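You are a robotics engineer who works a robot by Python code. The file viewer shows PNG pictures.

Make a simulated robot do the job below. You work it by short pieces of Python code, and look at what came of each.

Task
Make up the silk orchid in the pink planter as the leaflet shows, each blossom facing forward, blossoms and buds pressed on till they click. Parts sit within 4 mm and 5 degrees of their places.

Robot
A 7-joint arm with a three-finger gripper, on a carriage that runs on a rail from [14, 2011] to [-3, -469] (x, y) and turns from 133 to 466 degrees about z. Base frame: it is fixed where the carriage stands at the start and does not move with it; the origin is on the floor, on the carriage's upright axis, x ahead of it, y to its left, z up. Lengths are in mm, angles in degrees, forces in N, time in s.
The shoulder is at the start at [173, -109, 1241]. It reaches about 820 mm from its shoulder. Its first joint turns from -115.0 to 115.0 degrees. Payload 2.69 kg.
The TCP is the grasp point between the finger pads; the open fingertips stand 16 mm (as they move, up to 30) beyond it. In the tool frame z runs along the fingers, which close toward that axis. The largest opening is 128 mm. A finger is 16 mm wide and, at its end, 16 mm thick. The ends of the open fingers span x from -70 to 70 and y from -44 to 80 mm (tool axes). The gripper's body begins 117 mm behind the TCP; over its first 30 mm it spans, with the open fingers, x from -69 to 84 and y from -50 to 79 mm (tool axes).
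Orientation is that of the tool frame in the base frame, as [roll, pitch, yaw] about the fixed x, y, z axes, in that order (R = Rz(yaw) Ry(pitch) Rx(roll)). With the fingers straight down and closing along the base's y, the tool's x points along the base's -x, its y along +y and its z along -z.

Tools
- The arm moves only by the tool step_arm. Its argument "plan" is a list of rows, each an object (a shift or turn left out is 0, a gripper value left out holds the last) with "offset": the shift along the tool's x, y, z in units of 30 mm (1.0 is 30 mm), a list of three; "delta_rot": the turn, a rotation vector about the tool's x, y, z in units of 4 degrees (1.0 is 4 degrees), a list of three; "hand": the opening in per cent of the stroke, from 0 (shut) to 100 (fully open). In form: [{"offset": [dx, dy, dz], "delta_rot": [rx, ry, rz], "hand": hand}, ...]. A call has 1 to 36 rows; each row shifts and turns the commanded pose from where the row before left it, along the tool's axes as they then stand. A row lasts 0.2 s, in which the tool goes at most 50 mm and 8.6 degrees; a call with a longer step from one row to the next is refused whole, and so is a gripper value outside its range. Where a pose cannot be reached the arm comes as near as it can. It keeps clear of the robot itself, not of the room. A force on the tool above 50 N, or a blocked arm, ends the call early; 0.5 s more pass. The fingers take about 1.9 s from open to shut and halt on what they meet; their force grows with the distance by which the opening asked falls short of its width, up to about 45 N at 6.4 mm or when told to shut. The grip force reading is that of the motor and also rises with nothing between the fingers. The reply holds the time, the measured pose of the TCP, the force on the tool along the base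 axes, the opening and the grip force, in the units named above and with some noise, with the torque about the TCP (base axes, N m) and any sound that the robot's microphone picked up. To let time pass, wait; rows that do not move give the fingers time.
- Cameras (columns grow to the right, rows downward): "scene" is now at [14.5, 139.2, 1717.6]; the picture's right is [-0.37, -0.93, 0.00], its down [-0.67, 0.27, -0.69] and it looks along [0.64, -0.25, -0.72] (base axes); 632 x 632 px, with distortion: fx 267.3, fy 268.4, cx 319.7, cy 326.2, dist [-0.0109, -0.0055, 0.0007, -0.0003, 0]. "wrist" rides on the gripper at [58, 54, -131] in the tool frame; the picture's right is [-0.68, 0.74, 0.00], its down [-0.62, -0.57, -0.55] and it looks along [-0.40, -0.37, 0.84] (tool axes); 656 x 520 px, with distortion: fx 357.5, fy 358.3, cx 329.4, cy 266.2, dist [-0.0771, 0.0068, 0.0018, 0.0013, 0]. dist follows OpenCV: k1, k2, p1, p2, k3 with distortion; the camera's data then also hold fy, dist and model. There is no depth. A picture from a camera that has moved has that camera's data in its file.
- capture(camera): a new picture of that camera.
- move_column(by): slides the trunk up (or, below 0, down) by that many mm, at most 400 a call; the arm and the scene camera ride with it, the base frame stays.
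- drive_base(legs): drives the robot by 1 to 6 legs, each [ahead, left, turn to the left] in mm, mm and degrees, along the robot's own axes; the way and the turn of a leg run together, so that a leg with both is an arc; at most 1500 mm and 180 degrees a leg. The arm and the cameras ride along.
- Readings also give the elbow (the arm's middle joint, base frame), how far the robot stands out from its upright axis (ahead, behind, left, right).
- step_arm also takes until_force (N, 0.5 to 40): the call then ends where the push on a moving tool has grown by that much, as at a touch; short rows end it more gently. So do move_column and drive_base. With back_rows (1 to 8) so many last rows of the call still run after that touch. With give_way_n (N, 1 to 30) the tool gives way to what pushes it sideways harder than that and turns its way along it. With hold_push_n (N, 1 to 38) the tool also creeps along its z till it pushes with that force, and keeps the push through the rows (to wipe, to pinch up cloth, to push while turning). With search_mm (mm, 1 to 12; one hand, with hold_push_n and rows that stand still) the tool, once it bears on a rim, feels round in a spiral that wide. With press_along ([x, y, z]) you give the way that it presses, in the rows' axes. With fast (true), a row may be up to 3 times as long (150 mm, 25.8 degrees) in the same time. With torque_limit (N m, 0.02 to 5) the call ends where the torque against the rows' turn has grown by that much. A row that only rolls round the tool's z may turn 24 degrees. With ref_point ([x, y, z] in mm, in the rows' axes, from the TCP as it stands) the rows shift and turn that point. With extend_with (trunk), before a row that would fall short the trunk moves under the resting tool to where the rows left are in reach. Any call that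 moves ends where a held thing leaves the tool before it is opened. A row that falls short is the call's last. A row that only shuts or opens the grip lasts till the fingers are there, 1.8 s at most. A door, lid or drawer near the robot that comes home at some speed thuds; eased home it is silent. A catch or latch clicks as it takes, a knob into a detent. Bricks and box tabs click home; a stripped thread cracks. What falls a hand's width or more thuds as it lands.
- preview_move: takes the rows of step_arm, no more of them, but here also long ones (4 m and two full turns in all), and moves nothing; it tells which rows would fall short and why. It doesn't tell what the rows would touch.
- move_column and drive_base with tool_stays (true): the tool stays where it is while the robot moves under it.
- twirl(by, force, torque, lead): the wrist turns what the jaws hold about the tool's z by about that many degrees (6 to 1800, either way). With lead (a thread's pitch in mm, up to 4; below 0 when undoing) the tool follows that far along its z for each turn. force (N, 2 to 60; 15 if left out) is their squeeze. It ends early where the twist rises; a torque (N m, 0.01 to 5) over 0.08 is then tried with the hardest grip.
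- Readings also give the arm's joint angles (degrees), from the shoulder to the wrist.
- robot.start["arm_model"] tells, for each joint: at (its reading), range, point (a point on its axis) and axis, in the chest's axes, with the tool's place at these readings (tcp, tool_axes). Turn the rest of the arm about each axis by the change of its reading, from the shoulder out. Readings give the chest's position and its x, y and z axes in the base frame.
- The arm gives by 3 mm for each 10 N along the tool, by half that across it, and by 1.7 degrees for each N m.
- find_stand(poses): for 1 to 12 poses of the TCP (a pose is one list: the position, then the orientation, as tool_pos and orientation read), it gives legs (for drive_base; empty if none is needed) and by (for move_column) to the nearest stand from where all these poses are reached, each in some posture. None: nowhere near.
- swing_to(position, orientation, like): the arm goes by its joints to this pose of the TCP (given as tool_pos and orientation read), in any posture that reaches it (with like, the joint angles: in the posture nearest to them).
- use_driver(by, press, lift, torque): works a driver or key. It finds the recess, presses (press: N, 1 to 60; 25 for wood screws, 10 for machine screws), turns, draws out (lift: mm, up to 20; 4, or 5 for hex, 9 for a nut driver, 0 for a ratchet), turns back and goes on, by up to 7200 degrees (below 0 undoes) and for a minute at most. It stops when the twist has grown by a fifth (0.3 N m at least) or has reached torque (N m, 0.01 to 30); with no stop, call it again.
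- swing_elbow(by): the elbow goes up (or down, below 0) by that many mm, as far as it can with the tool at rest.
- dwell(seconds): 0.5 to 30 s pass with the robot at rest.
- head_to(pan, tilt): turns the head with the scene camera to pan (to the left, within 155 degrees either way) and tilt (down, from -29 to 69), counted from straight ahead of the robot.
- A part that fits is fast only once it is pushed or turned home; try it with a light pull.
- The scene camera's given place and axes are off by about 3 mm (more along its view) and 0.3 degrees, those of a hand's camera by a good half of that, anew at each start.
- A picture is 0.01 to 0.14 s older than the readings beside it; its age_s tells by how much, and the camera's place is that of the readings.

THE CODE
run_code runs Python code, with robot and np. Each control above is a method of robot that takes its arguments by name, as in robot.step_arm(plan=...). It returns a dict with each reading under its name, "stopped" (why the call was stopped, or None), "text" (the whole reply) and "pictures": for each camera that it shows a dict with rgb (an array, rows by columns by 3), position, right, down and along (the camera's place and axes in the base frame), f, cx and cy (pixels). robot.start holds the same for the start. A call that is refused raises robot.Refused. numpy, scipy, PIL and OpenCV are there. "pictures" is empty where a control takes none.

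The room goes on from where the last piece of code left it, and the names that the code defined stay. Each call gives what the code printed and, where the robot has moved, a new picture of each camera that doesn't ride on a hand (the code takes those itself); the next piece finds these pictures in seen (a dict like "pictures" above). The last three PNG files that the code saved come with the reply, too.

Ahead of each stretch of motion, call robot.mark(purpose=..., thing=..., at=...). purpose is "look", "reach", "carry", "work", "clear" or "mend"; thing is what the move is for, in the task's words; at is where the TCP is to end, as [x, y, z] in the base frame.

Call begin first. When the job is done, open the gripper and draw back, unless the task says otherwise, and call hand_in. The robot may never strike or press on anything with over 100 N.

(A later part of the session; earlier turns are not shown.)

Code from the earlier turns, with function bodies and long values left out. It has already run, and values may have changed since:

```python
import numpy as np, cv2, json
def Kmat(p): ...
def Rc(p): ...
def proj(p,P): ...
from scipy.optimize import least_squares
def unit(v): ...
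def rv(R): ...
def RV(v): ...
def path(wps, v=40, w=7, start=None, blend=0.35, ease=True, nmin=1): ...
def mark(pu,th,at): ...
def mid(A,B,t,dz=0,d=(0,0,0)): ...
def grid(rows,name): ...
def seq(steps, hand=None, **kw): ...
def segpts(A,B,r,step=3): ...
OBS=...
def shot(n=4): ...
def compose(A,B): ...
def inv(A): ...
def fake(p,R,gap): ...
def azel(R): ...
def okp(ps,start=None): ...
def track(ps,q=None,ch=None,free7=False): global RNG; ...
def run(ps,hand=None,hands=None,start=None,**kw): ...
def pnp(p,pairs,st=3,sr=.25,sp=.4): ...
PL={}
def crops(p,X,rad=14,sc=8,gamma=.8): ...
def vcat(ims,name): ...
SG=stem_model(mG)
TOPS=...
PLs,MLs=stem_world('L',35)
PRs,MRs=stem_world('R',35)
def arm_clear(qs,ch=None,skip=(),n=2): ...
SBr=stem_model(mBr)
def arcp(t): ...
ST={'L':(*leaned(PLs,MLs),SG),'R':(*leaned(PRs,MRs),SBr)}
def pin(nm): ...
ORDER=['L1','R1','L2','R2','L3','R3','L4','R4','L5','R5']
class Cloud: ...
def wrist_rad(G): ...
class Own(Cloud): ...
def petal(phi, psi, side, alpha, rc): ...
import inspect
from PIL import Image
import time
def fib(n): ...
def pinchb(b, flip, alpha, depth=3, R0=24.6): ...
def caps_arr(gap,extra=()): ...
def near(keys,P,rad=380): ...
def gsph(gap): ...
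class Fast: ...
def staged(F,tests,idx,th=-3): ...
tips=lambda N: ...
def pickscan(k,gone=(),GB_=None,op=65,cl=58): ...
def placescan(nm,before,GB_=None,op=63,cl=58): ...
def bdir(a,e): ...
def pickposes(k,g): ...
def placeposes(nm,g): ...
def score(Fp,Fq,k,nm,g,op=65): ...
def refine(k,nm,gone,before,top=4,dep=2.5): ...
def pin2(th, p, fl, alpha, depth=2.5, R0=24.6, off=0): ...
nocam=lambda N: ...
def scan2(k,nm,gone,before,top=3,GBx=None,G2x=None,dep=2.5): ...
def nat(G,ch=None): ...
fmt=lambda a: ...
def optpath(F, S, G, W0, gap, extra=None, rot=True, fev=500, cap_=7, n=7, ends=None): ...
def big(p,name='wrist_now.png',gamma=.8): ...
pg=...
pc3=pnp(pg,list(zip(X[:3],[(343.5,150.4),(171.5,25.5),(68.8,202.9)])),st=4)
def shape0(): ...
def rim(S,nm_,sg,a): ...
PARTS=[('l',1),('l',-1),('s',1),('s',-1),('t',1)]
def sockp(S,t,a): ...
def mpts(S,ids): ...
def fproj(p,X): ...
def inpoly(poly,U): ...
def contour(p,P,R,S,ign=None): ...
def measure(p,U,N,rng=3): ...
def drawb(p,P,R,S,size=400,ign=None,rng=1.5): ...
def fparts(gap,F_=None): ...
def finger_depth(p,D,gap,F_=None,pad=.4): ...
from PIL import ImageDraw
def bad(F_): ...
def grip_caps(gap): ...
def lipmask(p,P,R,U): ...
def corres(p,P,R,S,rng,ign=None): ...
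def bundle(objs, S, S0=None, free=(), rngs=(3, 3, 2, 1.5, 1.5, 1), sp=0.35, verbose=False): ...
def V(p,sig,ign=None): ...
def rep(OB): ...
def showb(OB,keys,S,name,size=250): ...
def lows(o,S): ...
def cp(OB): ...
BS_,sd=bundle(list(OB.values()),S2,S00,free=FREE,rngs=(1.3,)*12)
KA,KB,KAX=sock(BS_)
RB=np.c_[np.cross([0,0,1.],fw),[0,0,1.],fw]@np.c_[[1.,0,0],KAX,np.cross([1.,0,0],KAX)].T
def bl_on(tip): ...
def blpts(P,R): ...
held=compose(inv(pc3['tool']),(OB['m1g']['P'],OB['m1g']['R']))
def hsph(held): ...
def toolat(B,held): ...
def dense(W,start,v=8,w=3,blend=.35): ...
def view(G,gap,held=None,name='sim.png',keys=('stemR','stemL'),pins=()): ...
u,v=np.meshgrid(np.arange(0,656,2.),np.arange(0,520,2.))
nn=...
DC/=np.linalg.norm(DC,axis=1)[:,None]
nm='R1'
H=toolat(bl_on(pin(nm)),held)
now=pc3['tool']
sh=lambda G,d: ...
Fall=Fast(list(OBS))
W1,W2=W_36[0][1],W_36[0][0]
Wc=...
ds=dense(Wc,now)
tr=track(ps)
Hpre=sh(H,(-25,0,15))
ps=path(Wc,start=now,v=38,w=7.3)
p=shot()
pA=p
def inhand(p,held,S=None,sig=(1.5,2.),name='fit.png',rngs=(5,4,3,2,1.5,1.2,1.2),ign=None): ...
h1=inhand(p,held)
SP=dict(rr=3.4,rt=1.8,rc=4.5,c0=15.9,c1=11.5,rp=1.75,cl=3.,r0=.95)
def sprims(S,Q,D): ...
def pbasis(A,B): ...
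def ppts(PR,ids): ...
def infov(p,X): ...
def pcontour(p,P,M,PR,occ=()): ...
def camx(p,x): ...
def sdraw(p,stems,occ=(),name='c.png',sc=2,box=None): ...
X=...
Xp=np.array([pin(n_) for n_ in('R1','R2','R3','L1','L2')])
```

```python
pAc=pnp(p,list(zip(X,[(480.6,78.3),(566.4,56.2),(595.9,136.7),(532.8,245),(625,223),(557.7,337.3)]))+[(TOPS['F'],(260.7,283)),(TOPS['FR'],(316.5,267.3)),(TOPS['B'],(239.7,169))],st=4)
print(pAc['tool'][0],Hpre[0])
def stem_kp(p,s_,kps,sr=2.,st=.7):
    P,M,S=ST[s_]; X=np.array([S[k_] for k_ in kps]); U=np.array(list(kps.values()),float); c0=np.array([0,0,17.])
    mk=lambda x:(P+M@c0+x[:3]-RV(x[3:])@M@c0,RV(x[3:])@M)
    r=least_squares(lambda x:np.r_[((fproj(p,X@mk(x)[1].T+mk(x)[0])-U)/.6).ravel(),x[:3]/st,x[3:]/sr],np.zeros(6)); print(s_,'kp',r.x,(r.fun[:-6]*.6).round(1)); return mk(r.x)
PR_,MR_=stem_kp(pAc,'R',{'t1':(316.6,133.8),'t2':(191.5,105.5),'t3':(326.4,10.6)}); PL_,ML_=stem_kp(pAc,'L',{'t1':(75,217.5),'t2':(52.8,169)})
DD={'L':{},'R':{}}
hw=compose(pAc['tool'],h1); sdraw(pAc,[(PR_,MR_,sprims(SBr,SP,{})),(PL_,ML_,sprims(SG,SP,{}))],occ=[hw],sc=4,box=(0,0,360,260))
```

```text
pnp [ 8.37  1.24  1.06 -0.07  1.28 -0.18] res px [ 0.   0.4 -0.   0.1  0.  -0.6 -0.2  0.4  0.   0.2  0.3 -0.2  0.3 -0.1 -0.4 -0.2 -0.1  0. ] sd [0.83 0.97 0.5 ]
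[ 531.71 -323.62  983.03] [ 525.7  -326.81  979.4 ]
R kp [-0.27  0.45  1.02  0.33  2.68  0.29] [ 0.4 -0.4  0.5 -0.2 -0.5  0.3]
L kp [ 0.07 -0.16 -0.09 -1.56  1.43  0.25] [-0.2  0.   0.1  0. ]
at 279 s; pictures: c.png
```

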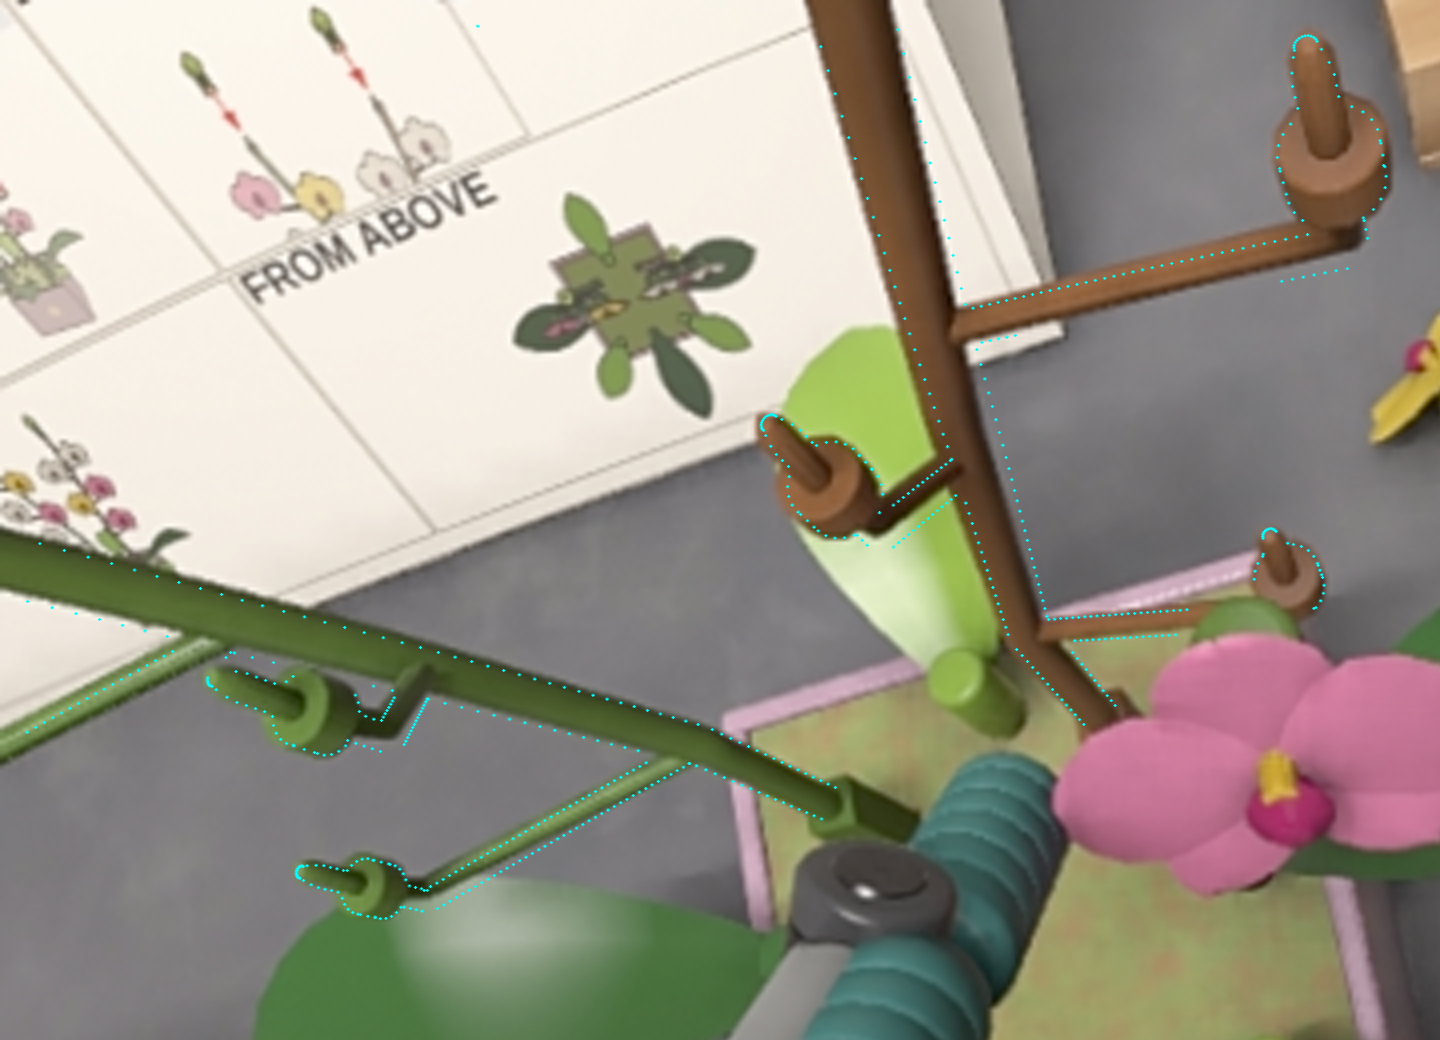

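```python
C0=np.array([0,0,17.]); STN={s_:(ST[s_][0].copy(),ST[s_][1].copy()) for s_ in'LR'}; SM={'L':SG,'R':SBr}
UP={'L':(PLs,MLs),'R':(PRs,MRs)}
def spose(s_,x): P,M=UP[s_]; M2=RV(x[3:])@M; return P+M@C0+x[:3]-M2@C0,M2
def sx_of(s_,P,M): P0,M0=UP[s_]; return np.r_[P+M@C0-P0-M0@C0,rv(M@M0.T)]
def sbundle(views,SX,SP,DD,fsp=(),fd=(),rngs=(6,5,4,3,2,1.5,1.5),stems='LR',rodw=.35,dsig=.7,sp=.4,lean=1.5,verbose=True):
    # views: dict(p,x,st,sr,occ,pairs,ep); SX[(ep,side)] stem pose per epoch
    SP=dict(SP); DD={s_:{k_:v.copy() for k_,v in DD[s_].items()} for s_ in DD}; SX={k_:v.copy() for k_,v in SX.items()}; idx={}; n=0
    for key,m in[(('sp',k_),1) for k_ in fsp]+[(('d',)+k_,3) for k_ in fd]+[(('s',)+k_,6) for k_ in SX]+[(('v',i),6) for i in range(len(views))]: idx[key]=n+np.arange(m); n+=m
    for s_,k_ in fd: DD[s_].setdefault(k_,np.zeros(3))
    for rng in rngs:
        Hs=np.zeros((n,n)); gs=np.zeros(n)
        def add(ii,J,r0,W_): Hs[np.ix_(ii,ii)]+=J.T@(J*W_[:,None]); gs[ii]+=J.T@(W_*r0)
        def pri(ii,x,sg): Hs[ii,ii]+=1/np.asarray(sg,float)**2; gs[ii]+=x/np.asarray(sg,float)**2
        for iv,v in enumerate(views):
            p=camx(v['p'],v['x']); pv=[camx(v['p'],v['x']+d*.02) for d in np.eye(6)]; pri(idx['v',iv],v['x'],[v['st']]*3+[v['sr']]*3); occ=[compose(p['tool'],h) for h in v.get('held',[])]+list(v.get('occ',[])); v['rms']={}
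            if v.get('pairs'):
                X=np.array([a for a,b in v['pairs']],float); U=np.array([b for a,b in v['pairs']],float); r0=(fproj(p,X)-U).ravel(); J=np.array([((fproj(q_,X)-U).ravel()-r0)/.02 for q_ in pv]).T; add(idx['v',iv],J,r0,1/(1+(r0/1.5)**2)/.6**2); v['rms']['pts']=r0.round(1).tolist()
            for s_ in stems:
                x=SX[v['ep'],s_]; P,M=spose(s_,x); PR=sprims(SM[s_],SP,DD[s_]); ids,U,N=pcontour(p,P,M,PR,occ)
                if len(ids)<5: continue
                E,con=measure(p,U,N,rng); isrod=np.array([PR[int(j)][4]=='rod' for j in ids[:,0]]); d=np.r_[np.linalg.norm(np.diff(U,axis=0),axis=1),1.5]; w=np.clip((con-8)/25,0,1)*np.clip(d/2,.2,1.5)*np.where(isrod,rodw,1)
                f_=lambda p,X,P,M:((fproj(p,X@M.T+P)-E)*N).sum(1); X=ppts(PR,ids); r0=f_(p,X,P,M); J=[];ii=[]
                for k_ in fsp: J.append((f_(p,ppts(sprims(SM[s_],{**SP,k_:SP[k_]+.02},DD[s_]),ids),P,M)-r0)/.02); ii+=list(idx['sp',k_])
                for s2,k_ in fd:
                    if s2==s_: J+=[(f_(p,ppts(sprims(SM[s_],SP,{**DD[s_],k_:DD[s_][k_]+d_*.02}),ids),P,M)-r0)/.02 for d_ in np.eye(3)]; ii+=list(idx['d',s2,k_])
                J+=[(f_(p,X,*spose(s_,x+d_*.02))-r0)/.02 for d_ in np.eye(6)]+[(f_(q_,X,P,M)-r0)/.02 for q_ in pv]; ii+=list(idx['s',v['ep'],s_])+list(idx['v',iv])
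                add(np.array(ii),np.array(J).T,r0,w/(1+(r0/(.4*rng))**2)**1.5/sp**2/3); v['rms'][s_]=(round(float(np.median(abs(r0[w>.1]))),2),int((w>.1).sum())) if (w>.1).any() else None
        for k_ in fsp: pri(idx['sp',k_],np.array([SP[k_]-SP0[k_]]),[1.5])
        for s_,k_ in fd: pri(idx['d',s_,k_],DD[s_][k_],[dsig*(1 if len(k_)==1 else 2.5)]*3)
        for k_ in SX: pri(idx[('s',)+k_],SX[k_],[.6,.6,.6,lean,lean,1.2])
        Cv=np.linalg.inv(Hs); dx=-Cv@gs*1.1
        for k_ in fsp: SP[k_]+=float(dx[idx['sp',k_]][0])
        for s_,k_ in fd: DD[s_][k_]=DD[s_][k_]+dx[idx['d',s_,k_]]
        for k_ in SX: SX[k_]=SX[k_]+dx[idx[('s',)+k_]]
        for iv,v in enumerate(views): v['x']=v['x']+dx[idx['v',iv]]
    if verbose:
        for v in views: print('cam',v['x'].round(2),v['rms'])
        for k_ in SX: print('stem',k_,SX[k_].round(2))
        if fsp: print({k_:round(SP[k_],2) for k_ in SP})
        if fd: print({s_+k_:DD[s_][k_].round(1).tolist() for s_,k_ in fd})
    return SX,SP,DD
SP0=dict(SP)
prs=list(zip(X,[(480.6,78.3),(566.4,56.2),(595.9,136.7),(532.8,245),(625,223),(557.7,337.3)]))+[(TOPS['F'],(260.7,283)),(TOPS['FR'],(316.5,267.3)),(TOPS['B'],(239.7,169))]
vA=dict(p=pA,x=np.array([8.37,1.24,1.06,-.07,1.28,-.18]),st=4,sr=.5,held=[h1],pairs=prs,ep=0); SX={(0,'R'):sx_of('R',PR_,MR_),(0,'L'):sx_of('L',PL_,ML_)}; t=time.time()
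SX,SP,DD=sbundle([vA],SX,SP,DD,fsp=('rr','rt','rc','c0','rp'),fd=[(s_,k_) for s_ in'LR' for k_ in('e1','e2','e3','j1','j2','j3','j4')],rngs=(6,6,5,5,4,3,3,2,2,1.5,1.5)); print(time.time()-t)
def sshow(v,SX,sc=4,box=None,name='c.png',stems='LR'):
    p=camx(v['p'],v['x']); return sdraw(p,[spose(s_,SX[v['ep'],s_])+(sprims(SM[s_],SP,DD[s_]),) for s_ in stems],occ=[compose(p['tool'],h) for h in v.get('held',[])]+list(v.get('occ',[])),sc=sc,box=box,name=name)
sshow(vA,SX,box=(0,0,360,260))
```

```text
cam [ 8.04  3.27 -0.37 -0.41  1.17 -0.26] {'pts': [-0.0, 0.4, -0.2, 0.2, -0.0, -0.5, 0.2, 0.4, 0.2, 0.2, 1.0, 0.0, -0.0, 0.0, -0.3, -0.2, -0.6, -0.5], 'L': (0.16, 323), 'R': (0.13, 339)}
stem (0, 'R') [0.01 0.38 1.26 0.79 1.73 0.06]
stem (0, 'L') [-0.28 -0.54 -0.43 -2.42  0.7  -0.66]
{'rr': 3.46, 'rt': 1.86, 'rc': 4.95, 'c0': 16.11, 'c1': 11.5, 'rp': 1.96, 'cl': 3.0, 'r0': 0.95}
{'Le1': [-0.7, -1.4, -0.0], 'Le2': [-0.5, -1.6, 0.3], 'Le3': [0.0, -1.0, 0.8], 'Lj1': [-1.3, 0.5, -1.3], 'Lj2': [-0.8, -0.5, -0.3], 'Lj3': [-1.0, -0.3, -0.3], 'Lj4': [0.2, 0.4, -0.1], 'Re1': [0.2, -1.4, 0.8], 'Re2': [0.5, -1.4, 0.5], 'Re3': [-0.2, -0.8, 0.7], 'Rj1': [-0.4, 0.7, -0.2], 'Rj2': [-1.5, -0.1, 0.4], 'Rj3': [-0.7, 0.4, 0.1], 'Rj4': [0.5, 0.0, -0.1]}
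2.8437180519104004
at 279 s; pictures: c.png
```

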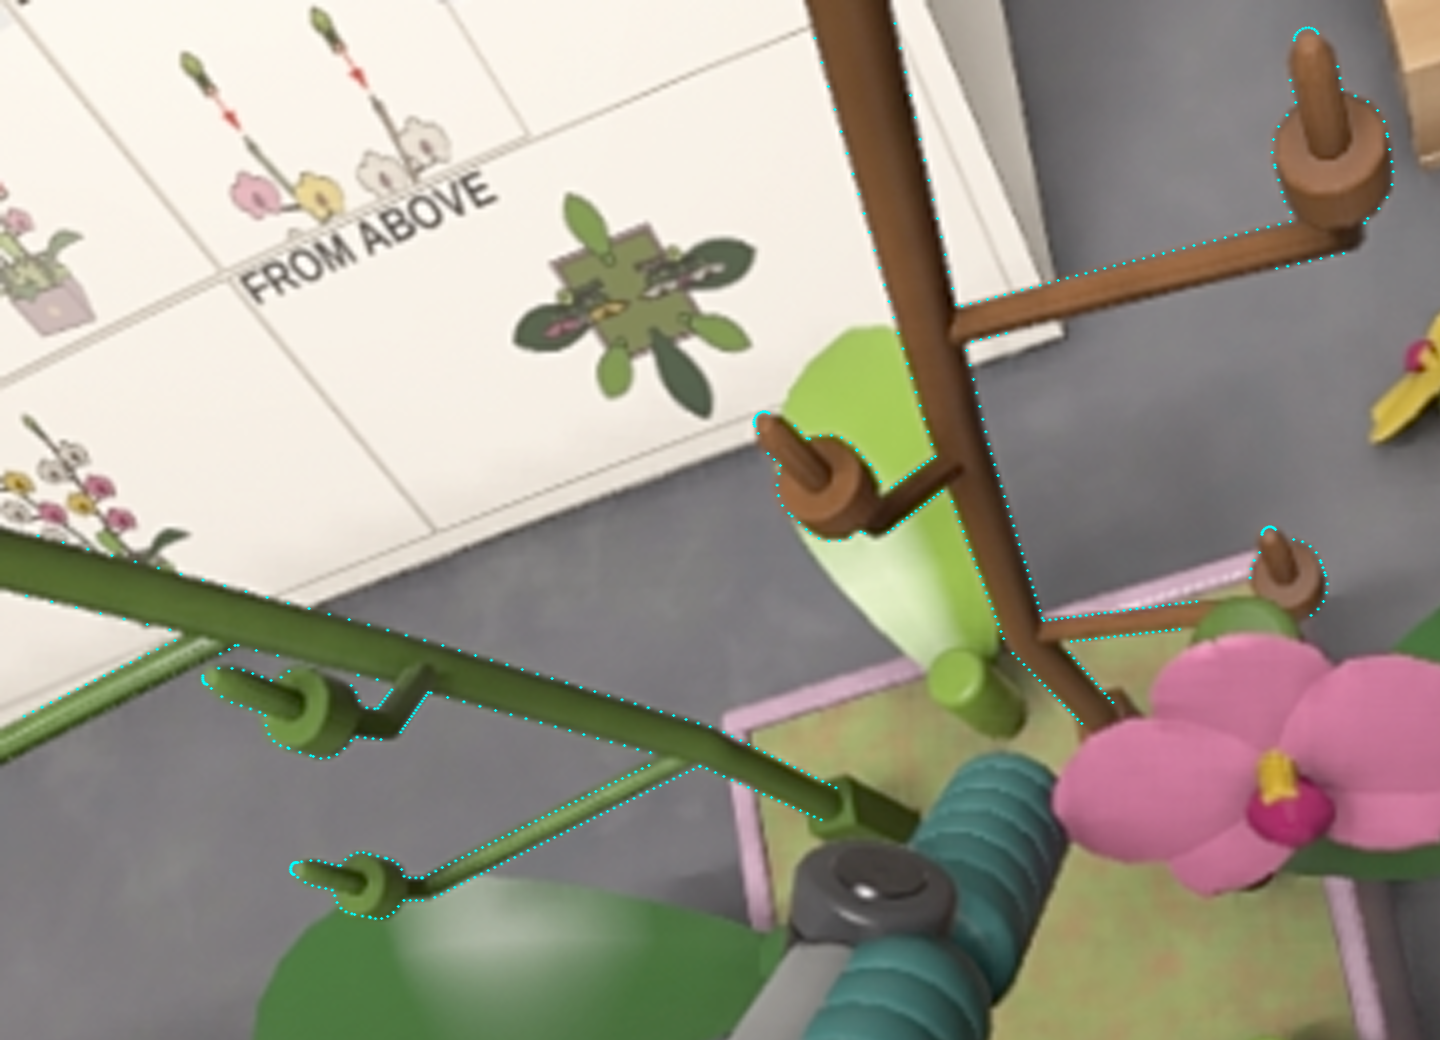

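```python
def pinax(Q): return unit(np.array([np.tan(np.radians(Q['to'])),np.tan(np.radians(Q['tf'])),1.]))
def sprims(S,Q,D):
    o=[]; ch=['collar','j1','j2','j3','j4','j5','jt']
    for a,b in zip(ch,ch[1:]): o.append((S[a]+D.get(a,0),S[b]+D.get(b,0),Q['rr'],Q['rr'],'rod',0))
    for i in'12345t':
        Z=pinax(Q) if i!='t' else np.array([0,0,1.]); c=(S['tip'] if i=='t' else S['t'+i])+D.get(i,0)-[0,0,11.5]+(np.array([0,Q['fo'],0]) if i!='t' else 0); t=c+Z*Q['pl']
        if i!='t': e=c-Z*Q['el']+D.get('e'+i,0); o+=[(S['j'+i]+D.get('j'+i,0),e,Q['rt'],Q['rt'],'tw'+i,0),(e,c-Z*Q['ch'],Q['rt'],Q['rt'],'ri'+i,0)]
        o+=[(c-Z*Q['ch'],c,Q['rc'],Q['rc'],'co'+i,1),(c,t-Z*Q['cl'],Q['rp'],Q['rp'],'pi'+i,0),(t-Z*Q['cl'],t,Q['rp'],Q['r0'],'cn'+i,2)]
    return o
SP=dict(rr=3.45,rt=1.85,rc=4.9,ch=4.6,pl=11.5,el=13.2,rp=1.9,cl=3.,r0=.95,tf=0.,to=0.,fo=0.); SP0=dict(SP); DD={'L':{},'R':{}}
src=inspect.getsource(sbundle).replace("[1.5])","[8 if k_ in('tf','to') else 1.5])"); exec(src); SSRC=src
SX,SP,DD=sbundle([vA],SX,SP,DD,fsp=('rr','rt','rc','ch','pl','el','rp','cl','tf','to','fo'),fd=[(s_,k_) for s_ in'LR' for k_ in('1','2','3','j1','j2','j3','j4')],rngs=(5,5,4,3,3,2,2,2,1.5,1.5,1.5,1.2,1.2))
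sshow(vA,SX,box=(0,0,360,260))
```

```text
cam [ 7.79  2.44  0.05 -0.28  1.14 -0.24] {'pts': [-0.1, 0.5, -0.3, 0.2, -0.1, -0.5, 0.1, 0.4, 0.2, 0.2, 0.8, 0.0, -0.0, -0.1, -0.4, -0.2, -0.5, -0.3], 'L': (0.15, 321), 'R': (0.13, 345)}
stem (0, 'R') [0.03 0.32 0.3  0.77 1.84 0.22]
stem (0, 'L') [-0.14  0.14  0.22 -1.75  0.43 -0.39]
{'rr': 3.48, 'rt': 1.86, 'rc': 4.98, 'ch': 4.82, 'pl': 11.24, 'el': 11.51, 'rp': 1.96, 'cl': 2.08, 'r0': 0.95, 'tf': 0.37, 'to': 0.08, 'fo': -0.36}
{'L1': [0.0, 0.1, -0.1], 'L2': [0.5, 0.1, 0.6], 'L3': [0.0, -0.0, 0.0], 'Lj1': [-1.2, 0.3, -1.1], 'Lj2': [-0.9, -0.5, -0.4], 'Lj3': [-0.6, -0.5, -0.0], 'Lj4': [0.2, 0.4, -0.0], 'R1': [0.2, 0.0, -0.1], 'R2': [-0.4, -0.3, 0.1], 'R3': [0.5, 0.0, 0.2], 'Rj1': [-0.6, -0.0, 0.2], 'Rj2': [-1.4, -0.4, 0.7], 'Rj3': [-0.7, 0.1, 0.5], 'Rj4': [0.6, 0.1, -0.2]}
at 279 s; pictures: c.png
```

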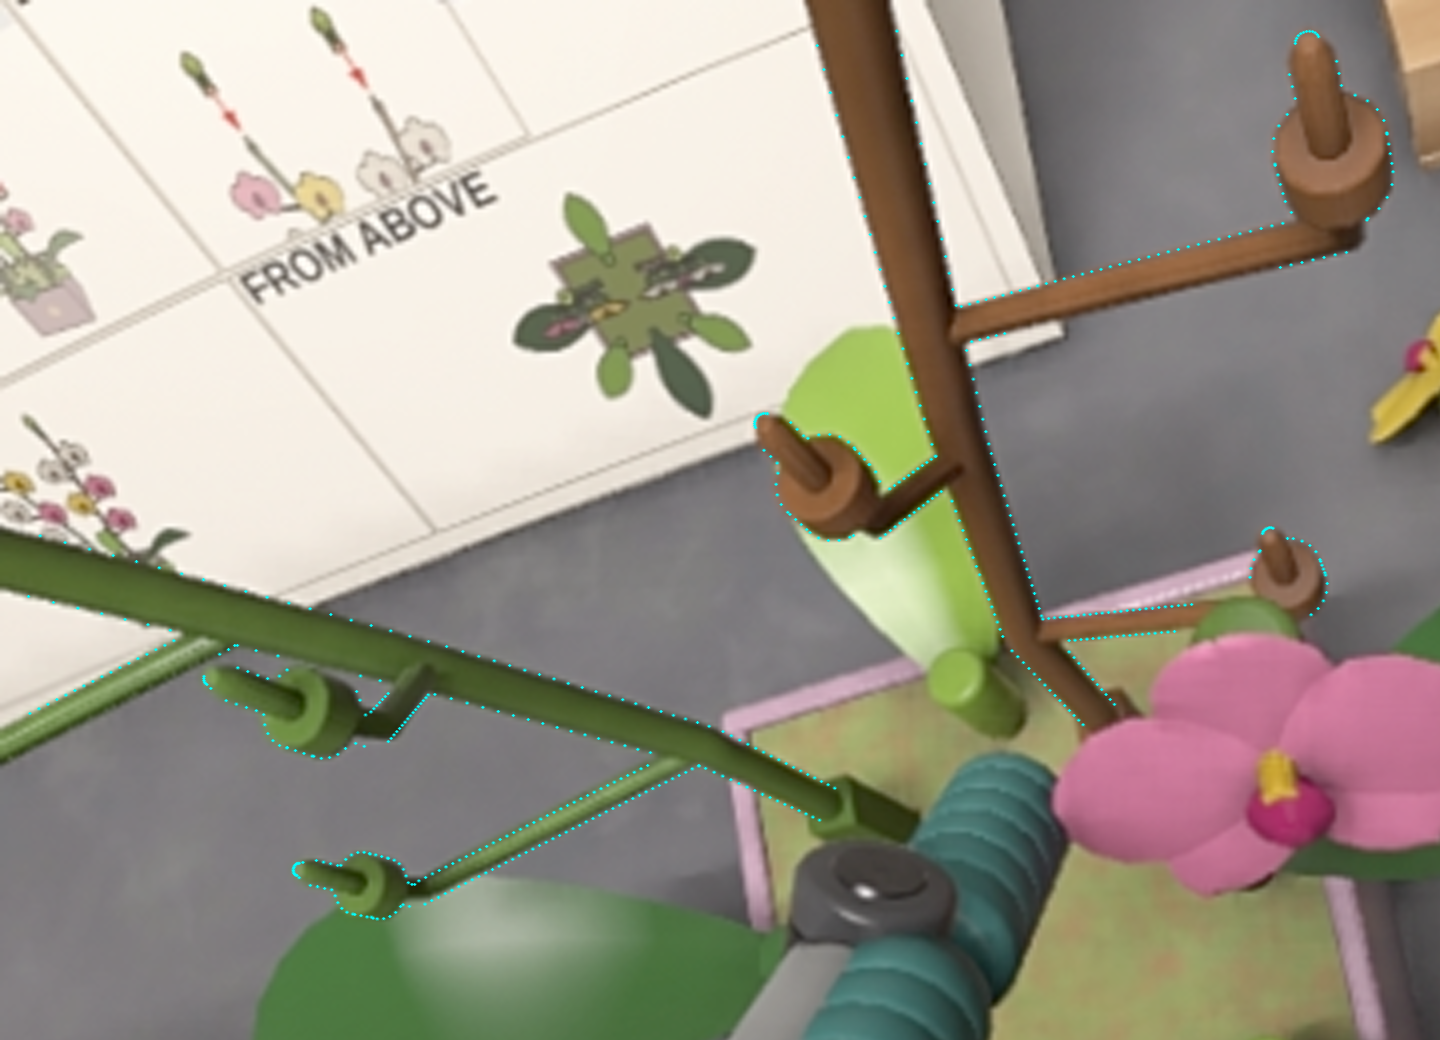

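```python
SP.update(tf=0.,to=0.)
def pinpose(nm,SX,ep):
    s_,i=nm; P,M=spose(s_,SX[ep,s_]); S=SM[s_]; c=(S['tip'] if i=='t' else S['t'+i])+DD[s_].get(i,0)-[0,0,11.5]+(np.array([0,SP['fo'],0]) if i!='t' else 0); return P+M@c,M[:,2]
def seat(nm,SX,ep,h=0,yaw=0):
    c,z=pinpose(nm,SX,ep); R=RV(z*yaw)@RV(np.degrees(np.cross([0,0,1.],z)))@RB; return c+z*h-R@KA,R
def offs(tool,held,nm,SX,ep):
    P,R=compose(tool,held); c,z=pinpose(nm,SX,ep); m=P+R@KA-c; B=seat(nm,SX,ep); print('mouth over collar %.2f'%(m@z),'side',(m-z*(m@z)).round(2),'turn off',rv(R@B[1].T).round(1)); return m
def adopt(SX,ep):
    for s_ in'LR':
        P,M=spose(s_,SX[ep,s_]); ST[s_]=(P,M,SM[s_]); OBS['stem'+s_]=np.concatenate([segpts(P+M@a,P+M@b,ra) if n_[:2]!='co' else segpts(P+M@((a+b)/2-[0,0,.2]),P+M@((a+b)/2+[0,0,.2]),5.3) for a,b,ra,rb,n_,_ in sprims(SM[s_],SP,DD[s_])])
    for k_ in ORDER: PL[k_]=blpts(*seat(k_,SX,ep))
adopt(SX,0); now=camx(vA['p'],vA['x'])['tool']; held=h1; offs(now,held,'R1',SX,0)
Hh_=toolat(seat('R1',SX,0,SP['pl']+3),held); Fall=Fast(list(OBS)); print(Hh_[0]-now[0],Fall.why(dense([Hh_],now,v=3),61.3,extra=hsph(held)),Fall.why([toolat(seat('R1',SX,0,h),held) for h in(10,5,0)],65))
run(path([Hh_],start=now,v=12,w=3),start=now); p=shot(); pB=p; h2_=inhand(p,held)
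vB=dict(p=pB,x=vA['x'].copy(),st=6,sr=.7,held=[h2_],ep=0)
SX,SP,DD=sbundle([vA,vB],SX,SP,DD,fsp=('rr','rt','rc','ch','pl','el','rp','cl','fo'),fd=[(s_,k_) for s_ in'LR' for k_ in('1','2','3','4','j1','j2','j3','j4')],rngs=(6,6,5,4,3,3,2,2,1.5,1.5,1.2))
now=camx(vB['p'],vB['x'])['tool']; offs(now,h2_,'R1',SX,0); sshow(vB,SX,box=(0,0,400,280),sc=3)
```

```text
mouth over collar 15.03 side [-25.72   2.97   0.86] turn off [-1.3 -0.8 -0.9]
[25.92 -3.95 -1.09] [(1.7, 'stemR', 'held', 9), (170.1, 'table', 'tip210', 1)] [(6.7, 'stemR', 'tip330', 0), (154.4, 'table', 'tip210', 2)]
t 280.2 pos [554.3, -328.0, 978.0] ori [161.5, -35.3, 32.5] F [-0.1, -0.1, 0.6] T [-0.02, -0.03, 0.02] gap 61.3 gf 41.8 
 q [61.6, -107.8, 43.7, 109.4, -104.0, 31.2, -77.5] chest [-3.3, -465.7, 1204.0]  
  >> joints allow a turn about the tool's z of: [290.0, -130.0]
 cam-err [-2.76 -1.02 -2.12] [ 0.21 -1.47  0.16]
in hand: shift [ 0.    0.   -0.07] turn(blossom axes) [-0.06 -0.04  0.01] rms 0.12 151 17 sd [0.13 0.07 0.33 0.16 0.16 0.2 ]
cam [ 6.99  2.3  -0.11 -0.25  0.98 -0.27] {'pts': [-0.2, 0.7, -0.4, 0.4, -0.0, -0.6, 0.2, 0.4, 0.4, 0.1, 1.1, 0.1, -0.0, -0.1, -0.5, -0.3, -0.4, -0.2], 'L': (0.16, 314), 'R': (0.18, 330)}
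cam [10.55  0.41  0.26 -0.04  1.1   1.08] {'L': (0.25, 314), 'R': (0.44, 277)}
stem (0, 'R') [-0.32  0.1   0.8   0.73  1.85 -0.02]
stem (0, 'L') [ 0.02  0.13 -0.22 -2.08  0.4  -0.24]
{'rr': 3.47, 'rt': 1.86, 'rc': 4.97, 'ch': 4.74, 'pl': 11.18, 'el': 11.08, 'rp': 1.96, 'cl': 2.07, 'r0': 0.95, 'tf': 0.0, 'to': 0.0, 'fo': -0.71}
{'L1': [0.0, 0.3, -0.0], 'L2': [0.7, -0.1, 0.1], 'L3': [-0.0, -0.1, 0.1], 'L4': [0.0, 0.0, 0.0], 'Lj1': [-0.3, -0.6, -2.9], 'Lj2': [-1.4, -0.5, -0.8], 'Lj3': [-1.7, -0.2, 0.6], 'Lj4': [-0.3, 0.3, 0.1], 'R1': [0.2, 0.3, -0.2], 'R2': [0.0, 0.7, 0.3], 'R3': [0.7, 0.0, -0.7], 'R4': [0.0, -1.3, 0.4], 'Rj1': [-0.5, 0.1, 0.3], 'Rj2': [-1.0, 1.2, 2.1], 'Rj3': [0.2, 2.1, 2.5], 'Rj4': [0.9, -1.2, 2.6]}
mouth over collar 11.95 side [ 5.05  0.65 -0.16] turn off [ 0.2 -0.3  1.2]
at 280 s; pictures: scene, fit.png, c.png
```

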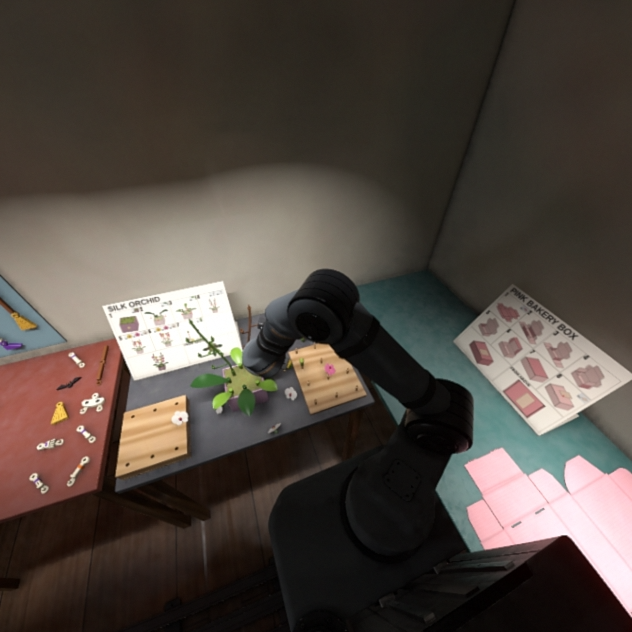

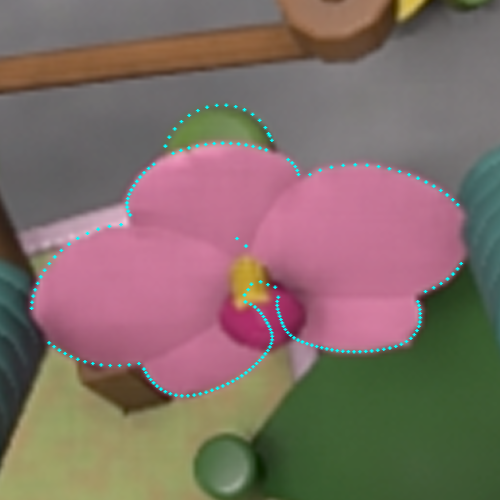

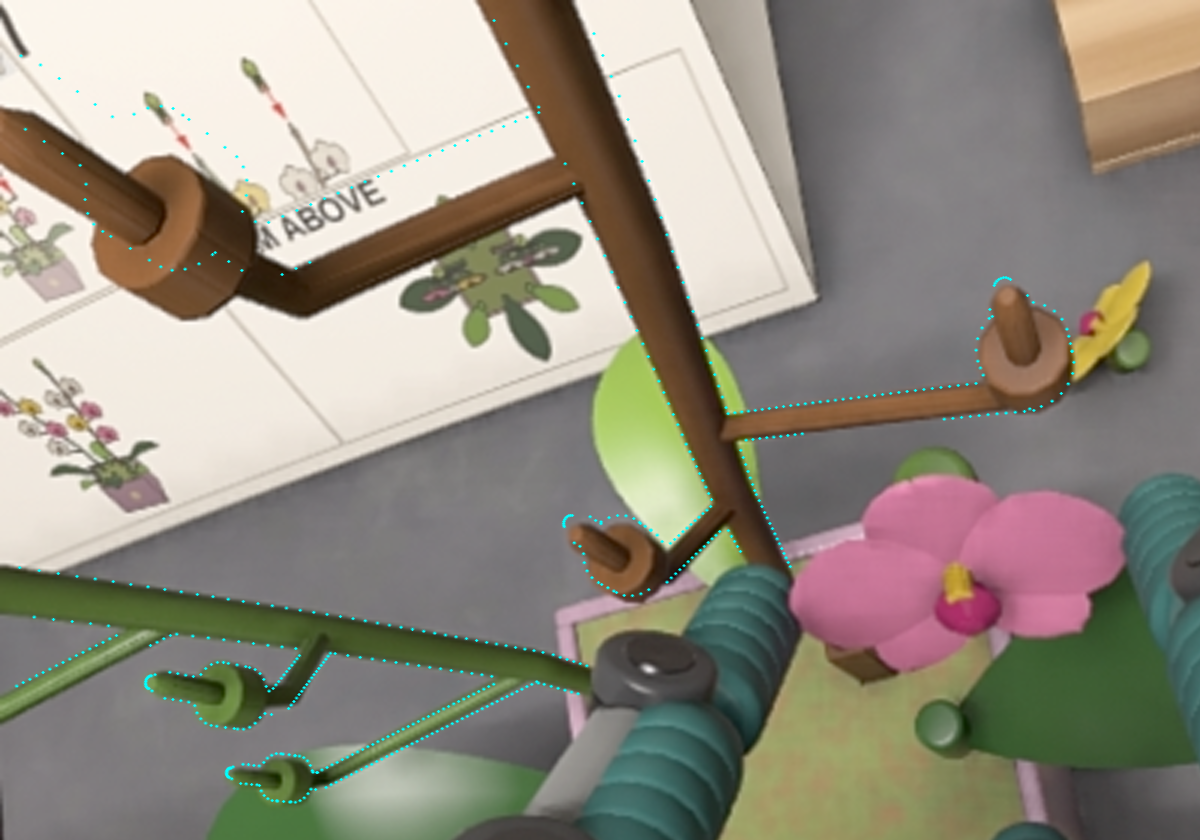

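```python
def like(p,s_):
    im=cv2.GaussianBlur(p['rgb'].astype(np.float32),(0,0),.7)+2; r_,g_,b_=im[...,0],im[...,1],im[...,2]; sg=lambda x:1/(1+np.exp(-x))
    if s_=='R': return sg((r_/g_-1.36)*25)*sg((g_/b_-1.22)*20)*sg((175-r_)/8)
    return sg((g_/r_-1.12)*30)*sg((1.62-g_/r_)*20)*sg((g_/b_-1.7)*8)*sg((150-g_)/8)
def coarse(v,s_,SX,rt=7.,rl=1.,n=1500,seed=0):
    rs=np.random.RandomState(seed); L0=like(v['p'],s_); x=np.zeros(5); p=camx(v['p'],v['x']); occ=[compose(p['tool'],h) for h in v.get('held',[])]+list(v.get('occ',[])); sx=SX[v['ep'],s_]; PR=sprims(SM[s_],SP,DD[s_]); P,M=spose(s_,sx)
    ids,U,N=pcontour(p,P,M,PR,occ); X=ppts(PR,ids); Xw=X@M.T+P; w=np.where(np.array([PR[int(j)][4]=='rod' for j in ids[:,0]]),.5,1); c0=Xw.mean(0)
    for sig,f_ in[(4,1),(2.5,.4),(1.5,.15),(1,.06)]:
        L_=cv2.GaussianBlur(L0,(0,0),sig); off=max(1.5,sig); Z=x+np.r_[np.zeros((1,5)),rs.randn(n,5)*np.array([rt,rt,rt,rl,rl])*f_*.5]
        Q=Xw[None]+Z[:,None,:3]+np.cross(np.radians(np.c_[Z[:,3:],np.zeros(len(Z))])[:,None],(Xw-c0)[None]); Uq=fproj(p,Q.reshape(-1,3)).reshape(len(Z),-1,2).astype(np.float32)
        sm=lambda U:cv2.remap(L_,U[...,0].astype(np.float32),U[...,1].astype(np.float32),cv2.INTER_LINEAR,borderMode=cv2.BORDER_REPLICATE)
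        sc=((sm(Uq-N*min(off,2))-sm(Uq+N*off*1.3))*w).mean(1)-.004*((Z/np.array([rt,rt,rt,rl,rl]))**2).sum(1); x=Z[sc.argmax()]
    Rr=RV([x[3],x[4],0]); print('coarse',s_,x.round(1),'score %.2f'%sc.max()); return c0+x[:3]+Rr@(P-c0),Rr@M,c0,x
def snap(v,s_,SX,**kw):
    # move the camera for the shift at the visible part, lean the stem for the turn
    P,M,c0,x=coarse(v,s_,SX,**kw); sx=SX[v['ep'],s_].copy(); sx[3:]=sx_of(s_,P,M)[3:]; SX[v['ep'],s_]=sx; v['x'][:3]+=spose(s_,sx)[0]-P
vB=dict(p=pB,x=vA['x'].copy(),st=6,sr=.7,held=[h2_],ep=1); DD={'L':{},'R':{}}
SX,SP,DD=sbundle([vA],SX,SP,DD,fd=[(s_,k_) for s_ in'LR' for k_ in('1','2','3','j1','j2','j3','j4')],rngs=(3,2,2,1.5,1.5,1.2))
SX[1,'L']=SX[0,'L'].copy(); SX[1,'R']=SX[0,'R'].copy(); coarse(vB,'L',SX); coarse(vB,'R',SX)
X=np.array([[680,-472.5,808.5],[680,-552.5,808.5],[600,-552.5,808.5],[520,-472.5,808.5],[520,-552.5,808.5],[440,-472.5,808.5]]); q_=camx(pB,vB['x'])
vcat([crops(q_,X,rad=14,sc=7),crops(q_,np.array([TOPS[k_] for k_ in('F','FR','R')]),rad=14,sc=7),Image.fromarray((np.c_[like(pB,'R'),like(pB,'L')]*255).astype(np.uint8)).convert('RGB')],'c.png')
```

```text
cam [ 7.86  2.64 -0.03 -0.31  1.14 -0.24] {'pts': [-0.1, 0.5, -0.3, 0.2, -0.1, -0.5, 0.1, 0.4, 0.2, 0.2, 0.9, 0.0, -0.0, -0.0, -0.4, -0.2, -0.5, -0.3], 'L': (0.17, 316), 'R': (0.13, 338)}
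stem (0, 'R') [-0.14  0.25  0.38  0.74  1.81 -0.09]
stem (0, 'L') [-0.12  0.07  0.17 -1.79  0.33 -0.29]
{'L1': [0.0, 0.1, -0.1], 'L2': [0.5, 0.1, 0.6], 'L3': [-0.0, 0.0, -0.0], 'Lj1': [-1.3, 0.3, -1.2], 'Lj2': [-1.3, -0.6, -0.8], 'Lj3': [-0.7, -0.7, 0.0], 'Lj4': [0.0, 0.0, -0.0], 'R1': [0.2, 0.0, -0.1], 'R2': [-0.3, -0.1, 0.1], 'R3': [0.5, 0.1, 0.3], 'Rj1': [-0.6, -0.1, 0.2], 'Rj2': [-1.5, -0.4, 0.7], 'Rj3': [-0.7, -0.1, 0.5], 'Rj4': [0.6, 0.0, -0.2]}
coarse L [ 1.6  3.3 -3.9 -0.  -0.1] score 0.44
coarse R [-3.1  0.2 -1.1 -0.7 -0.4] score 0.47
[[494.2, 101.7], [584.5, 78.8], [613.9, 164.0], [545.4, 277.7], [642.3, 256.2], [569.6, 373.1]]
[[265.1, 317.6], [321.5, 303.4], [312.1, 242.8]]
at 280 s; pictures: c.png
```

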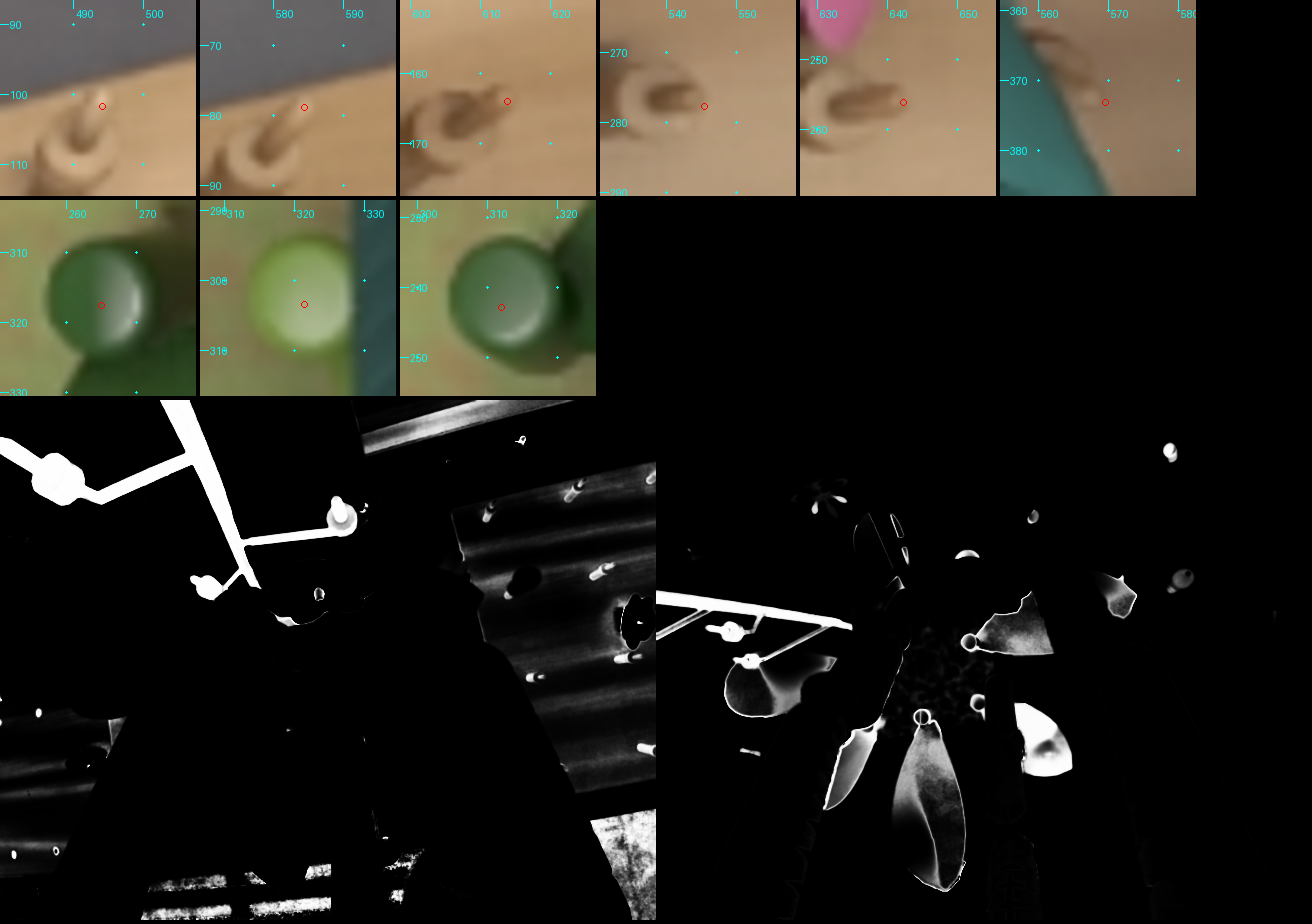

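```python
vB['pairs']=list(zip(X,[(494,100.6),(584.6,78),(613.3,163.3),(544.7,276.7),(641.6,255.5),(568.3,372.3)]))+[(TOPS['F'],(264.5,316.1)),(TOPS['FR'],(321,302.3)),(TOPS['R'],(312.3,241.2))]
P,M,_,_=coarse(vB,'R',SX); SX[1,'R']=sx_of('R',P,M)
FD=[(s_,k_) for s_ in'LR' for k_ in('1','2','3','4','j1','j2','j3','j4','j5')]
SX2,SP2,DD2=sbundle([vA,vB],SX,SP,DD,fsp=('rr','rt','rc','ch','pl','el','rp','cl','fo'),fd=FD,rngs=(6,6,5,4,3,3,2,2,1.5,1.5,1.2))
SX,SP,DD=SX2,SP2,DD2; now=camx(vB['p'],vB['x'])['tool']; offs(now,h2_,'R1',SX,1); sshow(vB,SX,box=(0,0,400,280),sc=3)
```

```text
coarse R [-3.1  0.2 -1.1 -0.7 -0.4] score 0.47
cam [ 8.    2.93 -0.22 -0.37  1.17 -0.24] {'pts': [-0.0, 0.4, -0.3, 0.2, -0.1, -0.5, 0.1, 0.4, 0.1, 0.2, 0.8, 0.0, -0.1, -0.1, -0.4, -0.2, -0.7, -0.5], 'L': (0.17, 317), 'R': (0.14, 340)}
cam [ 6.62  2.87 -0.3  -0.38  1.1  -0.16] {'pts': [0.1, 0.1, -0.3, 0.1, 0.2, 0.1, 0.1, 0.2, -0.1, -0.0, 0.4, -0.1, 0.0, 0.1, 0.0, -0.3, -0.6, 0.1], 'L': (0.18, 315), 'R': (0.21, 311)}
stem (0, 'R') [0.03 0.31 0.56 0.72 1.77 0.11]
stem (0, 'L') [ 0.07  0.2   0.15 -1.64  0.2  -0.58]
stem (1, 'L') [-0.27  0.01  0.15 -1.44 -0.07 -0.49]
stem (1, 'R') [-0.04  0.09 -0.05  0.64  0.4   0.41]
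{'rr': 3.47, 'rt': 1.86, 'rc': 4.91, 'ch': 4.88, 'pl': 11.0, 'el': 11.47, 'rp': 1.94, 'cl': 1.78, 'r0': 0.95, 'tf': 0.0, 'to': 0.0, 'fo': -0.51}
{'L1': [-0.0, 0.2, -0.2], 'L2': [0.6, 0.0, 0.7], 'L3': [0.1, -0.3, 0.2], 'L4': [0.0, 0.0, 0.0], 'Lj1': [-1.2, 0.3, -1.2], 'Lj2': [-1.3, -0.3, -0.4], 'Lj3': [-1.1, -0.3, -0.1], 'Lj4': [-0.0, 0.3, 0.0], 'Lj5': [0.0, 0.0, 0.0], 'R1': [0.2, 0.1, -0.1], 'R2': [-0.2, 0.1, 0.3], 'R3': [0.4, -0.1, -0.0], 'R4': [0.0, -0.2, 0.6], 'Rj1': [-0.5, 0.1, 0.0], 'Rj2': [-1.5, -0.4, 0.5], 'Rj3': [-0.8, -0.4, -0.3], 'Rj4': [0.6, -0.4, -0.3], 'Rj5': [-0.3, -0.2, 0.1]}
mouth over collar 12.17 side [ 4.27  0.69 -0.02] turn off [-0.1  1.1 -0. ]
at 280 s; pictures: c.png
```

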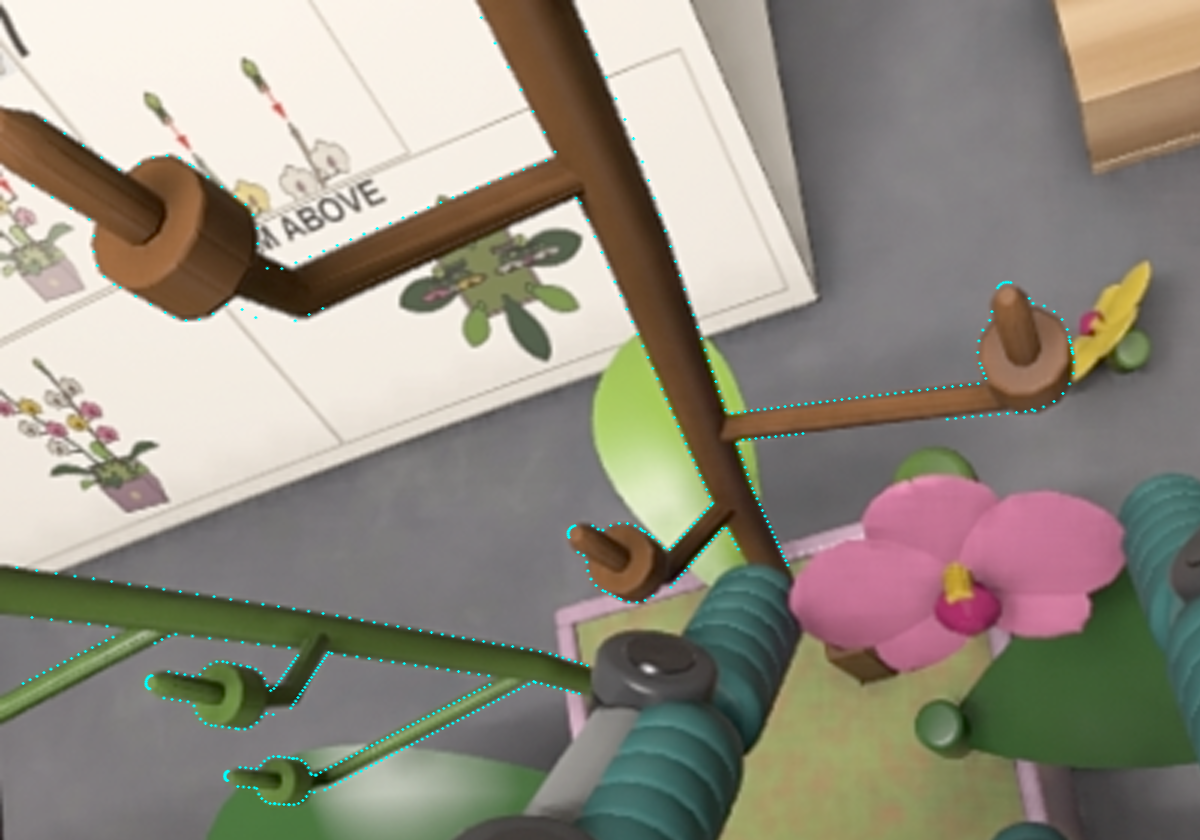

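```python
EP=1; held=h2_
def look(prevv,s_,nm,held,newep=True,stems='LR',box=(0,0,400,280),occ=(),rt=4.,st=1.5,sr=.2,sc=3,fit=True):
    # picture; blossom in hand; stem pose. The camera's offset is carried over from the view before
    global EP,SX
    p=shot(); h=inhand(p,held,name=None) if held is not None and fit else held; base=camx(p,prevv['x']); v=dict(p=base,raw=p,x=np.zeros(6),st=st,sr=sr,held=[h] if h is not None else [],occ=list(occ),ep=EP+1)
    for a in'LR': SX[EP+1,a]=SX[EP,a].copy()
    EP+=1; P,M,_,_=coarse(v,s_,SX,rt=rt); SX[EP,s_]=sx_of(s_,P,M); sub={k_:x for k_,x in SX.items() if k_[0]==EP and k_[1] in stems}
    sub,_,_=sbundle([v],sub,SP,DD,rngs=(5,4,3,3,2,2,1.5,1.2),stems=stems); SX.update(sub); v['p']=p; v['x']=v['x']+prevv['x']; v['tool']=camx(p,v['x'])['tool']; v['h']=h
    if h is not None: v['m']=offs(v['tool'],h,nm,SX,EP)
    sshow(v,SX,box=box,sc=sc,stems=stems); return v
seq([[0,0,2.2],[-4.3,-.7,0]]); vC=look(vB,'R','R1',held)
```

```text
t 281.0 pos [550.7, -331.0, 981.4] ori [161.5, -35.3, 32.5] F [-0.6, -0.4, 0.5] T [-0.01, 0.0, -0.02] gap 61.3 gf 41.8 
 q [62.2, -108.7, 42.9, 110.4, -104.2, 31.3, -77.1] chest [-3.1, -466.1, 1204.5]  
  >> joints allow a turn about the tool's z of: [290.0, -130.0]
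in hand: shift [-0.05 -0.02  0.07] turn(blossom axes) [-0.03  0.1  -0.09] rms 0.12 152 17 sd [0.13 0.07 0.33 0.16 0.15 0.2 ]
coarse R [ 1.4  0.6 -1.1  0.4  0.1] score 0.50
cam [-0.08 -0.42  0.43 -0.03 -0.02 -0.01] {'L': (0.19, 314), 'R': (0.19, 323)}
stem (2, 'L') [-0.06  0.04  0.1  -1.37  0.13 -0.53]
stem (2, 'R') [ 0.07  0.03 -0.17  0.67  0.75  0.35]
mouth over collar 14.21 side [-0.6  -0.85 -0.  ] turn off [0.1 1.  0.1]
at 281 s; pictures: scene, c.png
```

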